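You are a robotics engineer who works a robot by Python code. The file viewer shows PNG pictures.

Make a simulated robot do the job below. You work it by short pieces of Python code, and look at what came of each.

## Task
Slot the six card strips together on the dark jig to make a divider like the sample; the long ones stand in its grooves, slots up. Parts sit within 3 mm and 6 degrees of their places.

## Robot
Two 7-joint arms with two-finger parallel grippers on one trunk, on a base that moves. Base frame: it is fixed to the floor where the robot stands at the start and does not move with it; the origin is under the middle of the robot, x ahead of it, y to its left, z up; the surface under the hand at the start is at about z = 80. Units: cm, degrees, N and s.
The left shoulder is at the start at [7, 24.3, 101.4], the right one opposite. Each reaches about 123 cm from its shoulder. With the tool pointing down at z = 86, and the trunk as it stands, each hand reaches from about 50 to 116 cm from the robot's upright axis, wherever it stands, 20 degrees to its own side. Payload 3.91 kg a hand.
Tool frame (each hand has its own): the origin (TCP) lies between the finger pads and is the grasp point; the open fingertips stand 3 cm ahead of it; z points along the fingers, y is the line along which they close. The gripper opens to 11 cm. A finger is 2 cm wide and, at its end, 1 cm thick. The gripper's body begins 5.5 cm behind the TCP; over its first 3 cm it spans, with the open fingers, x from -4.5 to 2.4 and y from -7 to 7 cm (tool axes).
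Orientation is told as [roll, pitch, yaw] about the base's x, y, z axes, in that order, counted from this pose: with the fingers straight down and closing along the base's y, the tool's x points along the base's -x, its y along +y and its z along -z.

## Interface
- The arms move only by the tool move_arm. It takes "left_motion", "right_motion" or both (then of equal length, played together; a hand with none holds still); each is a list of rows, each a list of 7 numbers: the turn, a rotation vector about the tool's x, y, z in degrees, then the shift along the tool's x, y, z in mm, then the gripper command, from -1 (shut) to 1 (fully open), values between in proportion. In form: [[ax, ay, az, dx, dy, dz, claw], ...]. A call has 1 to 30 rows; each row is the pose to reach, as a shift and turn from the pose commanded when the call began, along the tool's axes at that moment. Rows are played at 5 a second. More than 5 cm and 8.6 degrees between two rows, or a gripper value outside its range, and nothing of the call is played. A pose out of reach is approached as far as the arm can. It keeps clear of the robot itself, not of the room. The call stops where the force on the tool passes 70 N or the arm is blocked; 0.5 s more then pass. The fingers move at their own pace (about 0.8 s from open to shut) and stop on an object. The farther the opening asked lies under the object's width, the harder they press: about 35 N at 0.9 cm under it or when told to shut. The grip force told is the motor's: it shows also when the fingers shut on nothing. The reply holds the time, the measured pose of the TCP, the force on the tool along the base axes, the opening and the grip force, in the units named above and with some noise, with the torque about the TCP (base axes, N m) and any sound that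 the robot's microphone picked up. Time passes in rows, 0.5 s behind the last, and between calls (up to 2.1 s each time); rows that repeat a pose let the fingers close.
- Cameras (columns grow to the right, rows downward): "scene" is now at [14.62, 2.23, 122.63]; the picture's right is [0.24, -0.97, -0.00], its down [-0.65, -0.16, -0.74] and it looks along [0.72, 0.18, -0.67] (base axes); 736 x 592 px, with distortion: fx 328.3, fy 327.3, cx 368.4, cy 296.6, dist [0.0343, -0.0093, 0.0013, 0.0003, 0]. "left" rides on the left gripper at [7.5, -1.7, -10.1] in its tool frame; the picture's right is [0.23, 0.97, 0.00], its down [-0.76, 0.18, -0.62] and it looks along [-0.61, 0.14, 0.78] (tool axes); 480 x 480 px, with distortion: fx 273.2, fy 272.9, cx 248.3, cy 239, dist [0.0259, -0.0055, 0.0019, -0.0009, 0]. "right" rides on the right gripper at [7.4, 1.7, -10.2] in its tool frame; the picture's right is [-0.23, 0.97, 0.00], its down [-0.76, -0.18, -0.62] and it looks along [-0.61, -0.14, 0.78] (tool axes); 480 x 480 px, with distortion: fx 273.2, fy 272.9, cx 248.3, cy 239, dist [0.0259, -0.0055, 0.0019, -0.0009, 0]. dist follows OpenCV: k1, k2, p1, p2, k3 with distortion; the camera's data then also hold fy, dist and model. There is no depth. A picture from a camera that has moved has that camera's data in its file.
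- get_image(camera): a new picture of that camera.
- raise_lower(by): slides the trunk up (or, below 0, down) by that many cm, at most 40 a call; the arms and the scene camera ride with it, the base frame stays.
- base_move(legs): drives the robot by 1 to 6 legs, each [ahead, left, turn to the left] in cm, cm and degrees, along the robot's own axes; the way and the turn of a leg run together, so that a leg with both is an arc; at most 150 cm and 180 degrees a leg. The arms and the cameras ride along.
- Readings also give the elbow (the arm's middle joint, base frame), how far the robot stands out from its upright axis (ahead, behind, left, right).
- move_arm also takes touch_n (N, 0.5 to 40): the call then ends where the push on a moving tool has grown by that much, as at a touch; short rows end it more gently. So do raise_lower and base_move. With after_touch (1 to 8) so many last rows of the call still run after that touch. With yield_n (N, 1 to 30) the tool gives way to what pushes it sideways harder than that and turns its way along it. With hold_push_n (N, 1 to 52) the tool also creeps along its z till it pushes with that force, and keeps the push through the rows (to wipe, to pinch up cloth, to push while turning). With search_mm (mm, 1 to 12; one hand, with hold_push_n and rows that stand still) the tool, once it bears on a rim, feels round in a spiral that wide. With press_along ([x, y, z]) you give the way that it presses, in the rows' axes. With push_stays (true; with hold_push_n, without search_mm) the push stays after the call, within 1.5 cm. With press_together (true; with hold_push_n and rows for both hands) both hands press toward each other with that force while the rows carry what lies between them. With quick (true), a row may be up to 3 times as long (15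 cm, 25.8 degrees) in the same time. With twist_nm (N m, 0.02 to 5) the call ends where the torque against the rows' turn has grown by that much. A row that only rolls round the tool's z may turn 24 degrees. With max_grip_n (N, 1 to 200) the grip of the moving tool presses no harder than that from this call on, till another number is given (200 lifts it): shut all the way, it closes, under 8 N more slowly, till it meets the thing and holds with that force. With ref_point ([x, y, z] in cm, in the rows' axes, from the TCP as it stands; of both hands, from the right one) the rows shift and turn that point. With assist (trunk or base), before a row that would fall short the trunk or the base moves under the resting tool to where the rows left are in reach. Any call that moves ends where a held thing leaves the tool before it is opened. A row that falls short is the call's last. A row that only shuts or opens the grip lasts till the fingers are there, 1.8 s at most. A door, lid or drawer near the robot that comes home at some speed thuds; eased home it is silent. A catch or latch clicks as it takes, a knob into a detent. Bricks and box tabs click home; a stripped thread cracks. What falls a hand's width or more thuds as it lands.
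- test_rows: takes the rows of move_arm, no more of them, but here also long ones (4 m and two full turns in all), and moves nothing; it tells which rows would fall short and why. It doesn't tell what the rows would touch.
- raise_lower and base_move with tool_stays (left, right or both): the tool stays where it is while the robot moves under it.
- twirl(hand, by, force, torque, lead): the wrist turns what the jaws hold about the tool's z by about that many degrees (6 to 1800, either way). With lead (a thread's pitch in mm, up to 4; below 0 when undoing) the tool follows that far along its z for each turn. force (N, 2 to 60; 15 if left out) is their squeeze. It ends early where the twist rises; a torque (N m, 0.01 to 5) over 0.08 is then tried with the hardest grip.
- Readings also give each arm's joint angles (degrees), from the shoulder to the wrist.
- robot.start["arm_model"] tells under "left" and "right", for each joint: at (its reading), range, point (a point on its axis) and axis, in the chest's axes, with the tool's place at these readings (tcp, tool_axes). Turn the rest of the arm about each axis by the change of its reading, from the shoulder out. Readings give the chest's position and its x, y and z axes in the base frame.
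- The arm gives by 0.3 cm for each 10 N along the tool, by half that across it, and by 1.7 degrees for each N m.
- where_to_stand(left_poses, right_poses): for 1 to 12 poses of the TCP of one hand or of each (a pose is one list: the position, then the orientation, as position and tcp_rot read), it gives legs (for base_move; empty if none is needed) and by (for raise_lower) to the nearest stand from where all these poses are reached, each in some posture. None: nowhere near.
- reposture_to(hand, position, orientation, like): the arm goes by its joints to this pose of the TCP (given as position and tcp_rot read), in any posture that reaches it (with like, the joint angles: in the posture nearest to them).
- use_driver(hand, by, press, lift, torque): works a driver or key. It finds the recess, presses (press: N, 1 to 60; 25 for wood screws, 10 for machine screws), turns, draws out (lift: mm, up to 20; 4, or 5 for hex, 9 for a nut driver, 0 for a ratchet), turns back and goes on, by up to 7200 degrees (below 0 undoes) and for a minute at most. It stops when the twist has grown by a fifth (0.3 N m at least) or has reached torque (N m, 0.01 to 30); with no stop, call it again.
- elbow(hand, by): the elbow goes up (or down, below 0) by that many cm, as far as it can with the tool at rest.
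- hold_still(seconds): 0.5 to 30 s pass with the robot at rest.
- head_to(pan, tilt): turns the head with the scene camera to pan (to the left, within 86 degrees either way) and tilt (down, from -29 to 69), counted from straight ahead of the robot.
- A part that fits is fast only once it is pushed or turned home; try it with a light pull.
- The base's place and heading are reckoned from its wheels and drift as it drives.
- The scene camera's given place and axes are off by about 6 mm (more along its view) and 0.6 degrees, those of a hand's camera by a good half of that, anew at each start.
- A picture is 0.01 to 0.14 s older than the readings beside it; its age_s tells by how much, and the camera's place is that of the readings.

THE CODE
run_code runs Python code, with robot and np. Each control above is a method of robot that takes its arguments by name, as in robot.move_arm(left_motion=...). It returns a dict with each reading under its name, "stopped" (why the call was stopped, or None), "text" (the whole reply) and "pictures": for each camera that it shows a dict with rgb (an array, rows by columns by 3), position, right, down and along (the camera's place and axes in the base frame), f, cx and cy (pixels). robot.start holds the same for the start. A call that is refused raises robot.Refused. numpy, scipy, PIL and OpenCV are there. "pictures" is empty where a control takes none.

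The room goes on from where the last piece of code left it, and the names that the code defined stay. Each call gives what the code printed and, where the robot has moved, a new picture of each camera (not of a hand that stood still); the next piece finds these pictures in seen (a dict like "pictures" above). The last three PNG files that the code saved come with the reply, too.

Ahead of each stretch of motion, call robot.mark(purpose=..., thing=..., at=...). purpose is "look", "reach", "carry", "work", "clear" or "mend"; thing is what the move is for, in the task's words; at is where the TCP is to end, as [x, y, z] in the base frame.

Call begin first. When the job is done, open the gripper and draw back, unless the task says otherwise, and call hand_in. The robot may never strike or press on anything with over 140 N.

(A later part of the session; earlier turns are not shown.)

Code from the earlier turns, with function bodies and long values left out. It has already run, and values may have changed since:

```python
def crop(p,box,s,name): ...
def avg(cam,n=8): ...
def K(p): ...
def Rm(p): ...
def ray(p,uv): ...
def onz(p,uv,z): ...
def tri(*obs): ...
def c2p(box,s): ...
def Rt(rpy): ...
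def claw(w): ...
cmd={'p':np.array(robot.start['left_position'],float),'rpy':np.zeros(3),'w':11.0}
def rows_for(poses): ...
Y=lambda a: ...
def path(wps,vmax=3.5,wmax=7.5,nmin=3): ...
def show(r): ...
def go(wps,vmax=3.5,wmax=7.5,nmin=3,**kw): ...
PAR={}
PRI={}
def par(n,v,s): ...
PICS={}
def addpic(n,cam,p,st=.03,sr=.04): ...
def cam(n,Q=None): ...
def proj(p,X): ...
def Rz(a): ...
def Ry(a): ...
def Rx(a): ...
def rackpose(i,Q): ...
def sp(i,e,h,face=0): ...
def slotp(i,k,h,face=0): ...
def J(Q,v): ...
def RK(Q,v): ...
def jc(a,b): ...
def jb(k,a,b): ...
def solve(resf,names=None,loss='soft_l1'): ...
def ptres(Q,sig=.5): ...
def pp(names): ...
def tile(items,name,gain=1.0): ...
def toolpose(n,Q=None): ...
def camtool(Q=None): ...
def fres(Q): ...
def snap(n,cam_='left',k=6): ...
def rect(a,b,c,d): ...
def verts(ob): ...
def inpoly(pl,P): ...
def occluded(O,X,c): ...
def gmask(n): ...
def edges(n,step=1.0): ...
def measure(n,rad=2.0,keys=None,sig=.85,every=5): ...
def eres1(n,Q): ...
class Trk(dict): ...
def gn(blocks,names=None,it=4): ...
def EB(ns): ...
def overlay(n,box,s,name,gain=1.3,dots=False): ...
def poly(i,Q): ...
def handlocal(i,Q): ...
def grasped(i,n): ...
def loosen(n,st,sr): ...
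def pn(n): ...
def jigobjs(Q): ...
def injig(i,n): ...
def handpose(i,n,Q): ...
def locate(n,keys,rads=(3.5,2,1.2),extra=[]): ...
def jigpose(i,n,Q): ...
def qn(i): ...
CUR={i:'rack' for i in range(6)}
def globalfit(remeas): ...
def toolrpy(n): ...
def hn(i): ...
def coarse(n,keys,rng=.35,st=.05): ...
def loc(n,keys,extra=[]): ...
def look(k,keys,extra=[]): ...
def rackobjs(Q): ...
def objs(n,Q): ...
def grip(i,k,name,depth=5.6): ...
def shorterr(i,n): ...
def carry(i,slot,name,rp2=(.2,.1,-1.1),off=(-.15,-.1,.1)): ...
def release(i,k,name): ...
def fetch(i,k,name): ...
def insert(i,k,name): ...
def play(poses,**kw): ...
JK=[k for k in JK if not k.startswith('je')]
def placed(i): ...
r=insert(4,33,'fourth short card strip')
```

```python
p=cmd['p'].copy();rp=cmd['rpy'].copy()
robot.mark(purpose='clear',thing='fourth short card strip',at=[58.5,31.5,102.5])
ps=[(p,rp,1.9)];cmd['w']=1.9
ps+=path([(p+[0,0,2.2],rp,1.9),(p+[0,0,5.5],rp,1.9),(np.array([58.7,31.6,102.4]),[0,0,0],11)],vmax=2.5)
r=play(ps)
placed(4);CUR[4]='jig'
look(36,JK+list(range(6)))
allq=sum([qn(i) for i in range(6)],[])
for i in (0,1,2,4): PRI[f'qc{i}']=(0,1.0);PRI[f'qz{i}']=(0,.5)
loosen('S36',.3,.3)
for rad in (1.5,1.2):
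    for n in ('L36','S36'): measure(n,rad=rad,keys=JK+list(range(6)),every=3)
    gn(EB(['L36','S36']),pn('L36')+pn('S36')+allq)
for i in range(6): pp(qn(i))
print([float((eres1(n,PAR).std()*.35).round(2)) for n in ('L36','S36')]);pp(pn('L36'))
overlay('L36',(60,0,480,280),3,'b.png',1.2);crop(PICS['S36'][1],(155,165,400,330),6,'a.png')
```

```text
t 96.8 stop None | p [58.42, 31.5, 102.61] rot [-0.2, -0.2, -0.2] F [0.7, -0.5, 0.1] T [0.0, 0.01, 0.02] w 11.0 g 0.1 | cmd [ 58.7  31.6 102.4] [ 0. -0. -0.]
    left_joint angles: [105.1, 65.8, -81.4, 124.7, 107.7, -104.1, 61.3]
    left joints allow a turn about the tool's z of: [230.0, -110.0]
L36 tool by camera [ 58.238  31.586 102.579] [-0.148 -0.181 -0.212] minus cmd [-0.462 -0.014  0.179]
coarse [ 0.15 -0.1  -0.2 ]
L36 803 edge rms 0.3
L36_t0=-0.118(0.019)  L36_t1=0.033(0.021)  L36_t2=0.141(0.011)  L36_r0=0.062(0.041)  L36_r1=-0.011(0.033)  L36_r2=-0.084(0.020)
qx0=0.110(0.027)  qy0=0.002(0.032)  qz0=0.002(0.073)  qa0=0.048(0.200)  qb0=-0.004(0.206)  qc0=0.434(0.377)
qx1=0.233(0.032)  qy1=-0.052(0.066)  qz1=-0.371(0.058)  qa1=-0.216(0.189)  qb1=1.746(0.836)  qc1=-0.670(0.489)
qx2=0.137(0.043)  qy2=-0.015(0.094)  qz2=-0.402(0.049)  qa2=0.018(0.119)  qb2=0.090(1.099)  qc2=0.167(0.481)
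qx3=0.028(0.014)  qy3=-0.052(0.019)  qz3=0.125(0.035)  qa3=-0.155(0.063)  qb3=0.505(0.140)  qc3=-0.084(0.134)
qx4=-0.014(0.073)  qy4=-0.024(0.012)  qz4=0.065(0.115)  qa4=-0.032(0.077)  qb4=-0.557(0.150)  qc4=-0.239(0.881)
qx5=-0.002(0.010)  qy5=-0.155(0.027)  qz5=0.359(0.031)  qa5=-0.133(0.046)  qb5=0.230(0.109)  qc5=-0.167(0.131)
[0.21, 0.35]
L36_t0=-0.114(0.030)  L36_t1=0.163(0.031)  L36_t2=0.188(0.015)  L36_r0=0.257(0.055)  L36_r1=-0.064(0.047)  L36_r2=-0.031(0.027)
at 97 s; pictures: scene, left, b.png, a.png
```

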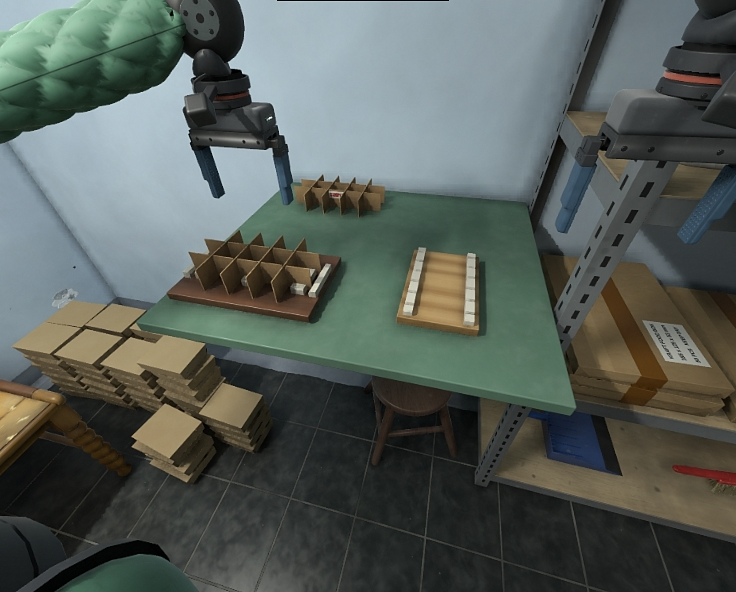

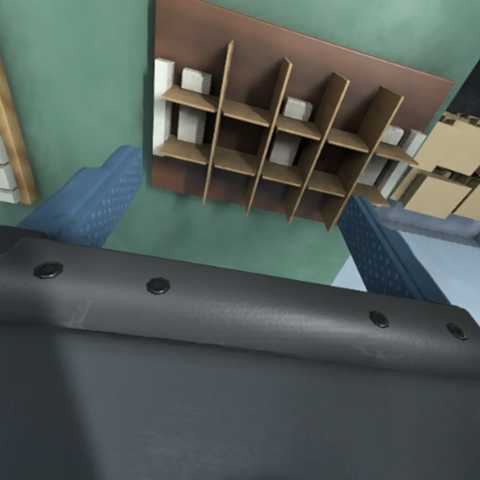

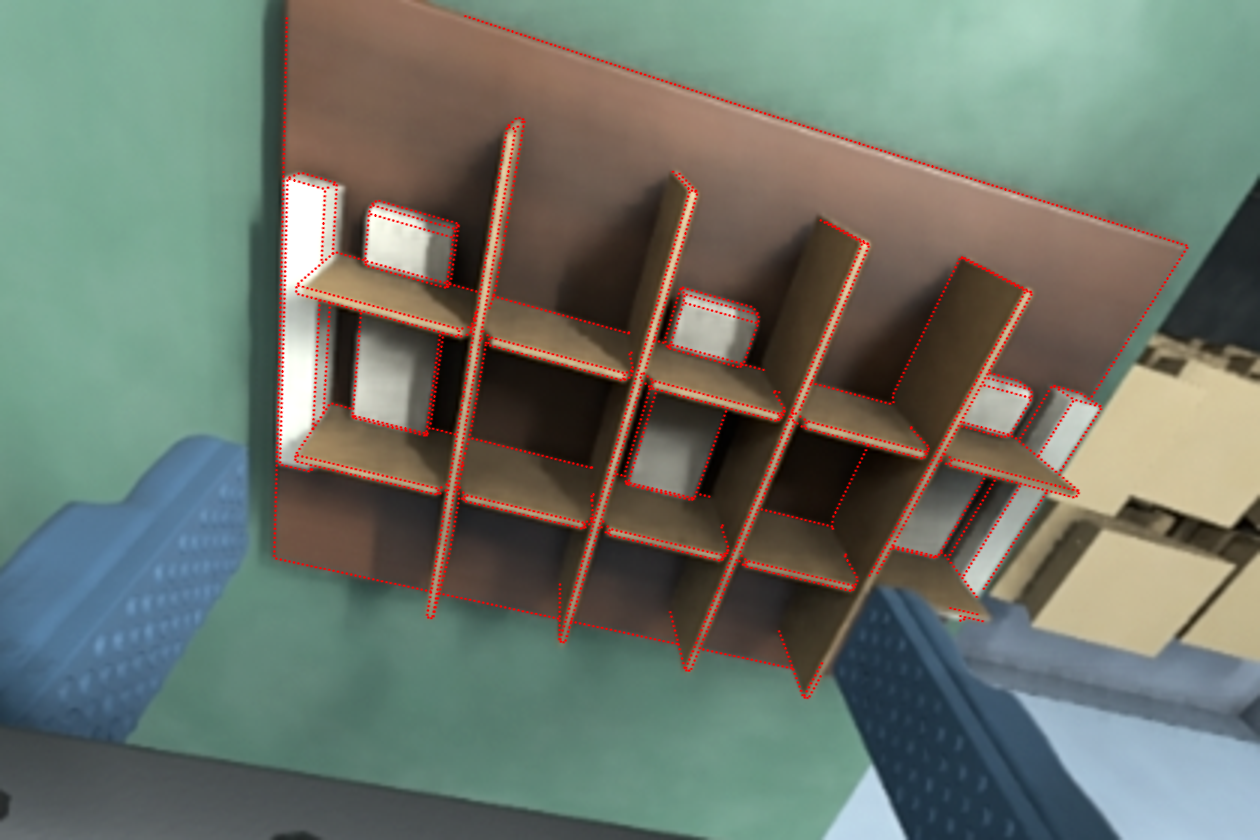

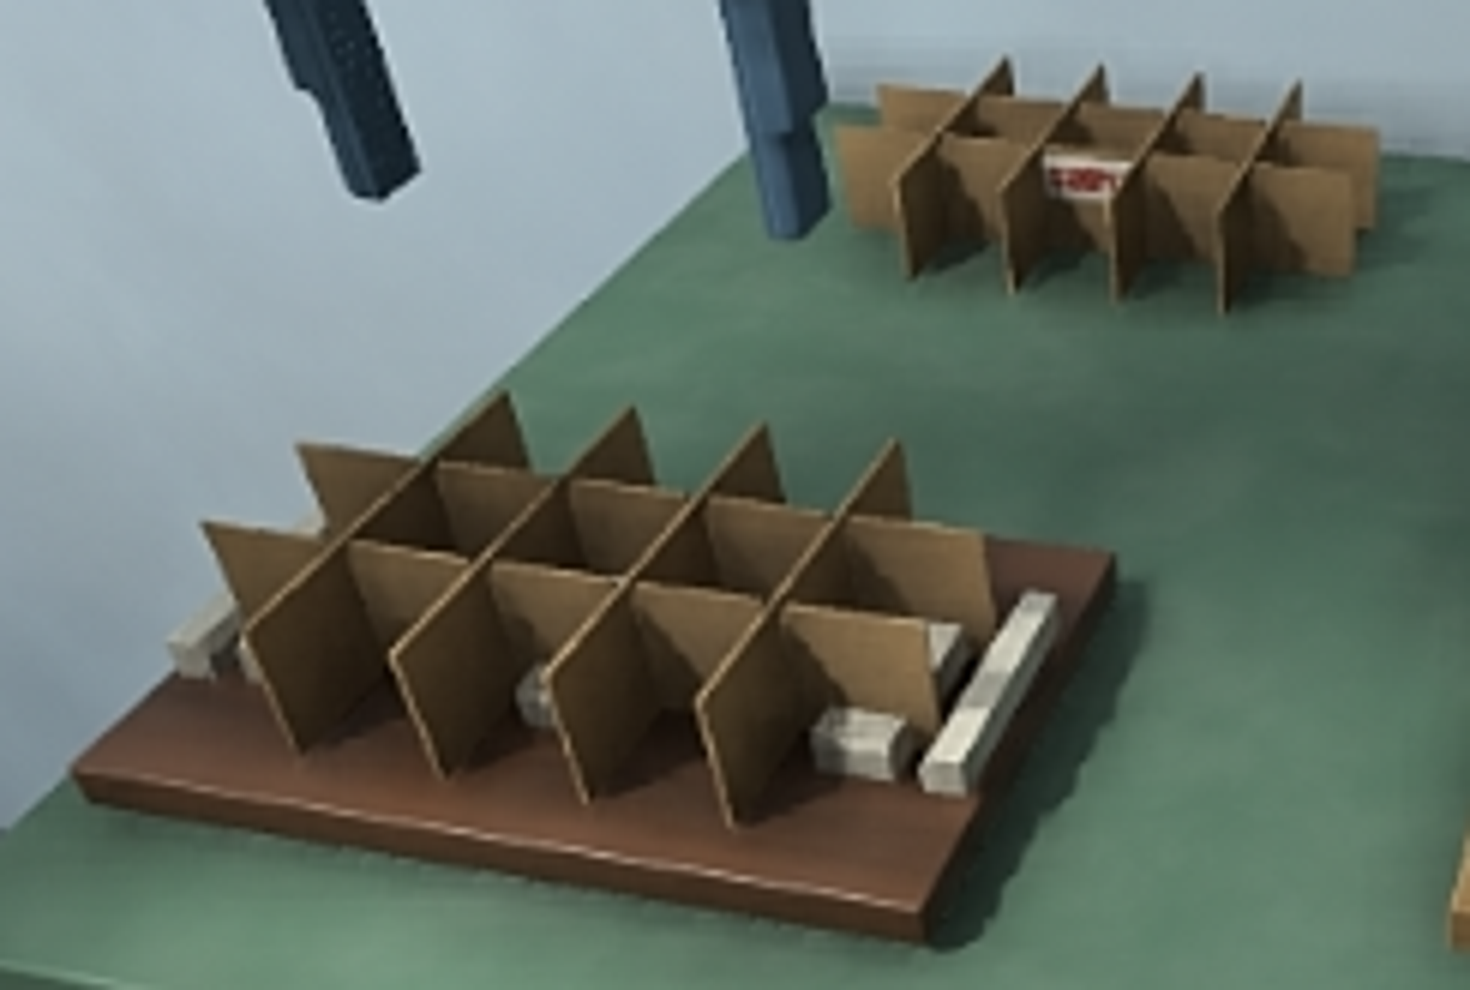

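```python
for q in allq: PAR[q]=0.
for i in (3,5): PRI[f'qz{i}']=(0,.5)
VS=['L33','L34','L35','L36']
for rad in (2,1.5,1.2):
    for n in VS: measure(n,rad=rad,keys=JK+list(range(6)),every=3)
    gn(EB(VS),sum([pn(n) for n in VS],[])+allq)
for i in range(6): pp(qn(i))
print([float((eres1(n,PAR).std()*.35).round(2)) for n in VS],shorterr(4,'L35'))
keep={q:PAR[q] for q in allq}
for q in allq: PAR[q]=0.
for k in pn('S36'): PAR[k]=0
overlay('S36',(160,210,360,330),7,'a.png',1.1)
PAR.update(keep)
tile([(PICS['S12'][1],(280,240,345,305),10),(PICS['S36'][1],(280,240,345,305),10)],'b.png',1.2)
tile([(PICS['S12'][1],(175,230,240,295),10),(PICS['S36'][1],(175,230,240,295),10)],'c.png',1.2)
```

```text
qx0=0.104(0.018)  qy0=0.089(0.046)  qz0=-0.217(0.021)  qa0=-0.355(0.168)  qb0=0.032(0.519)  qc0=-0.433(0.235)
qx1=0.032(0.004)  qy1=-0.116(0.006)  qz1=0.107(0.011)  qa1=0.172(0.057)  qb1=0.225(0.060)  qc1=-0.077(0.086)
qx2=0.062(0.005)  qy2=-0.113(0.008)  qz2=0.114(0.020)  qa2=0.058(0.045)  qb2=0.029(0.049)  qc2=0.207(0.086)
qx3=0.043(0.006)  qy3=-0.049(0.005)  qz3=0.029(0.009)  qa3=0.063(0.036)  qb3=0.224(0.072)  qc3=0.211(0.057)
qx4=0.020(0.070)  qy4=-0.012(0.014)  qz4=-0.012(0.397)  qa4=0.011(0.078)  qb4=-0.972(0.158)  qc4=0.002(0.904)
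qx5=0.020(0.004)  qy5=-0.033(0.005)  qz5=0.071(0.012)  qa5=0.017(0.028)  qb5=0.109(0.041)  qc5=0.254(0.083)
[0.21, 0.19, 0.21, 0.18] (array([-0.06 ,  0.002, -0.005]), array([-0.099,  0.183, -0.113]))
at 97 s; pictures: a.png, b.png, c.png
```

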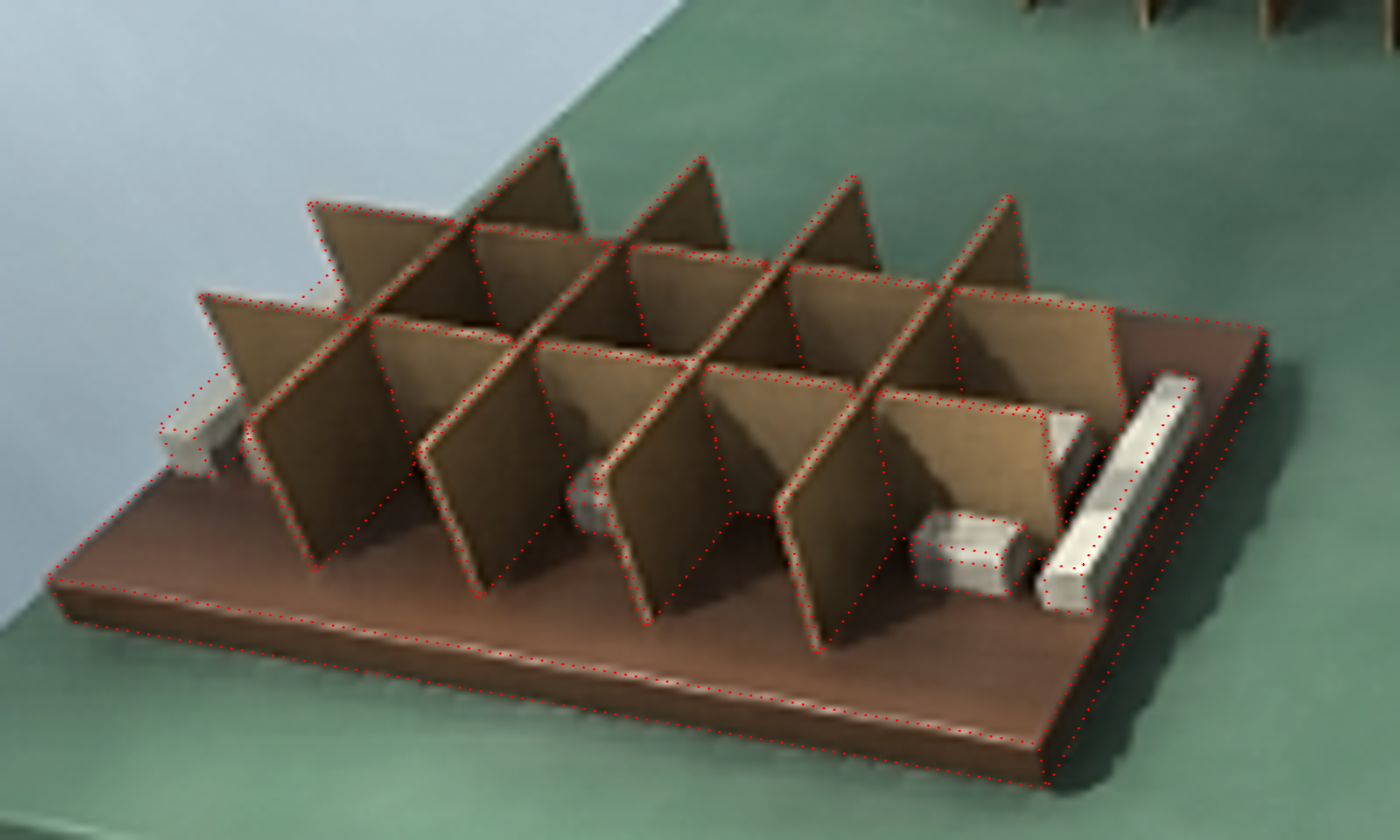

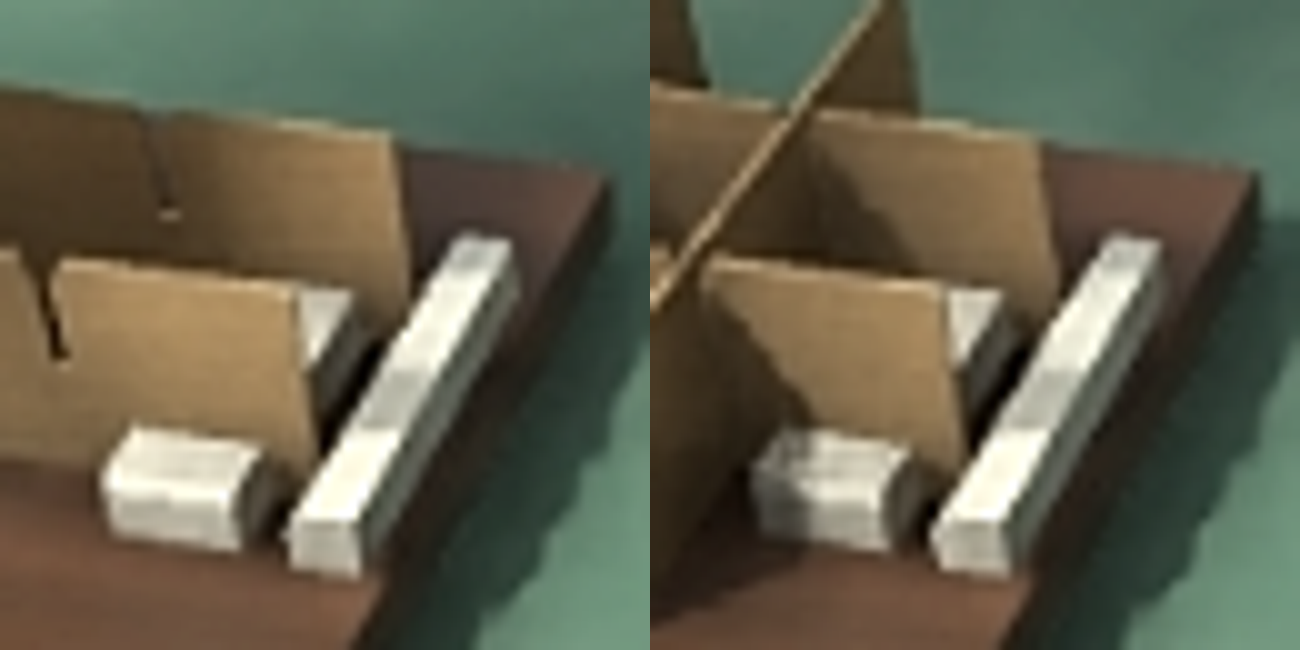

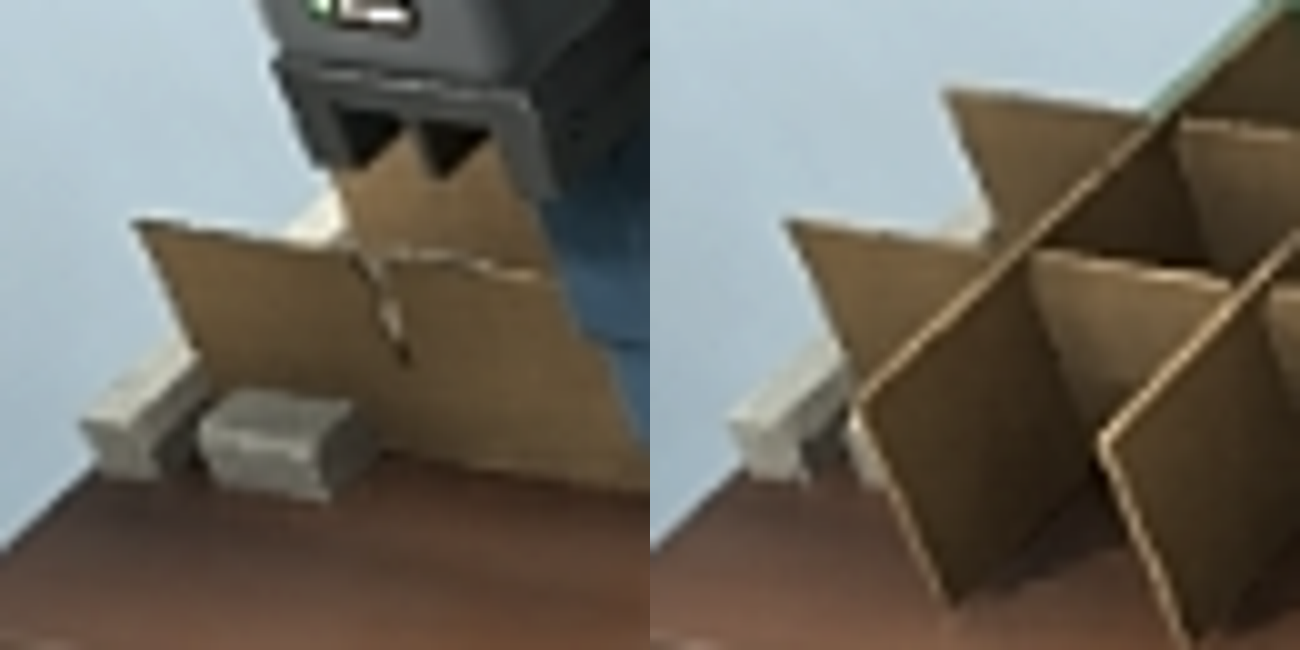

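Request:
hand_in()

```text
Handed in.
```

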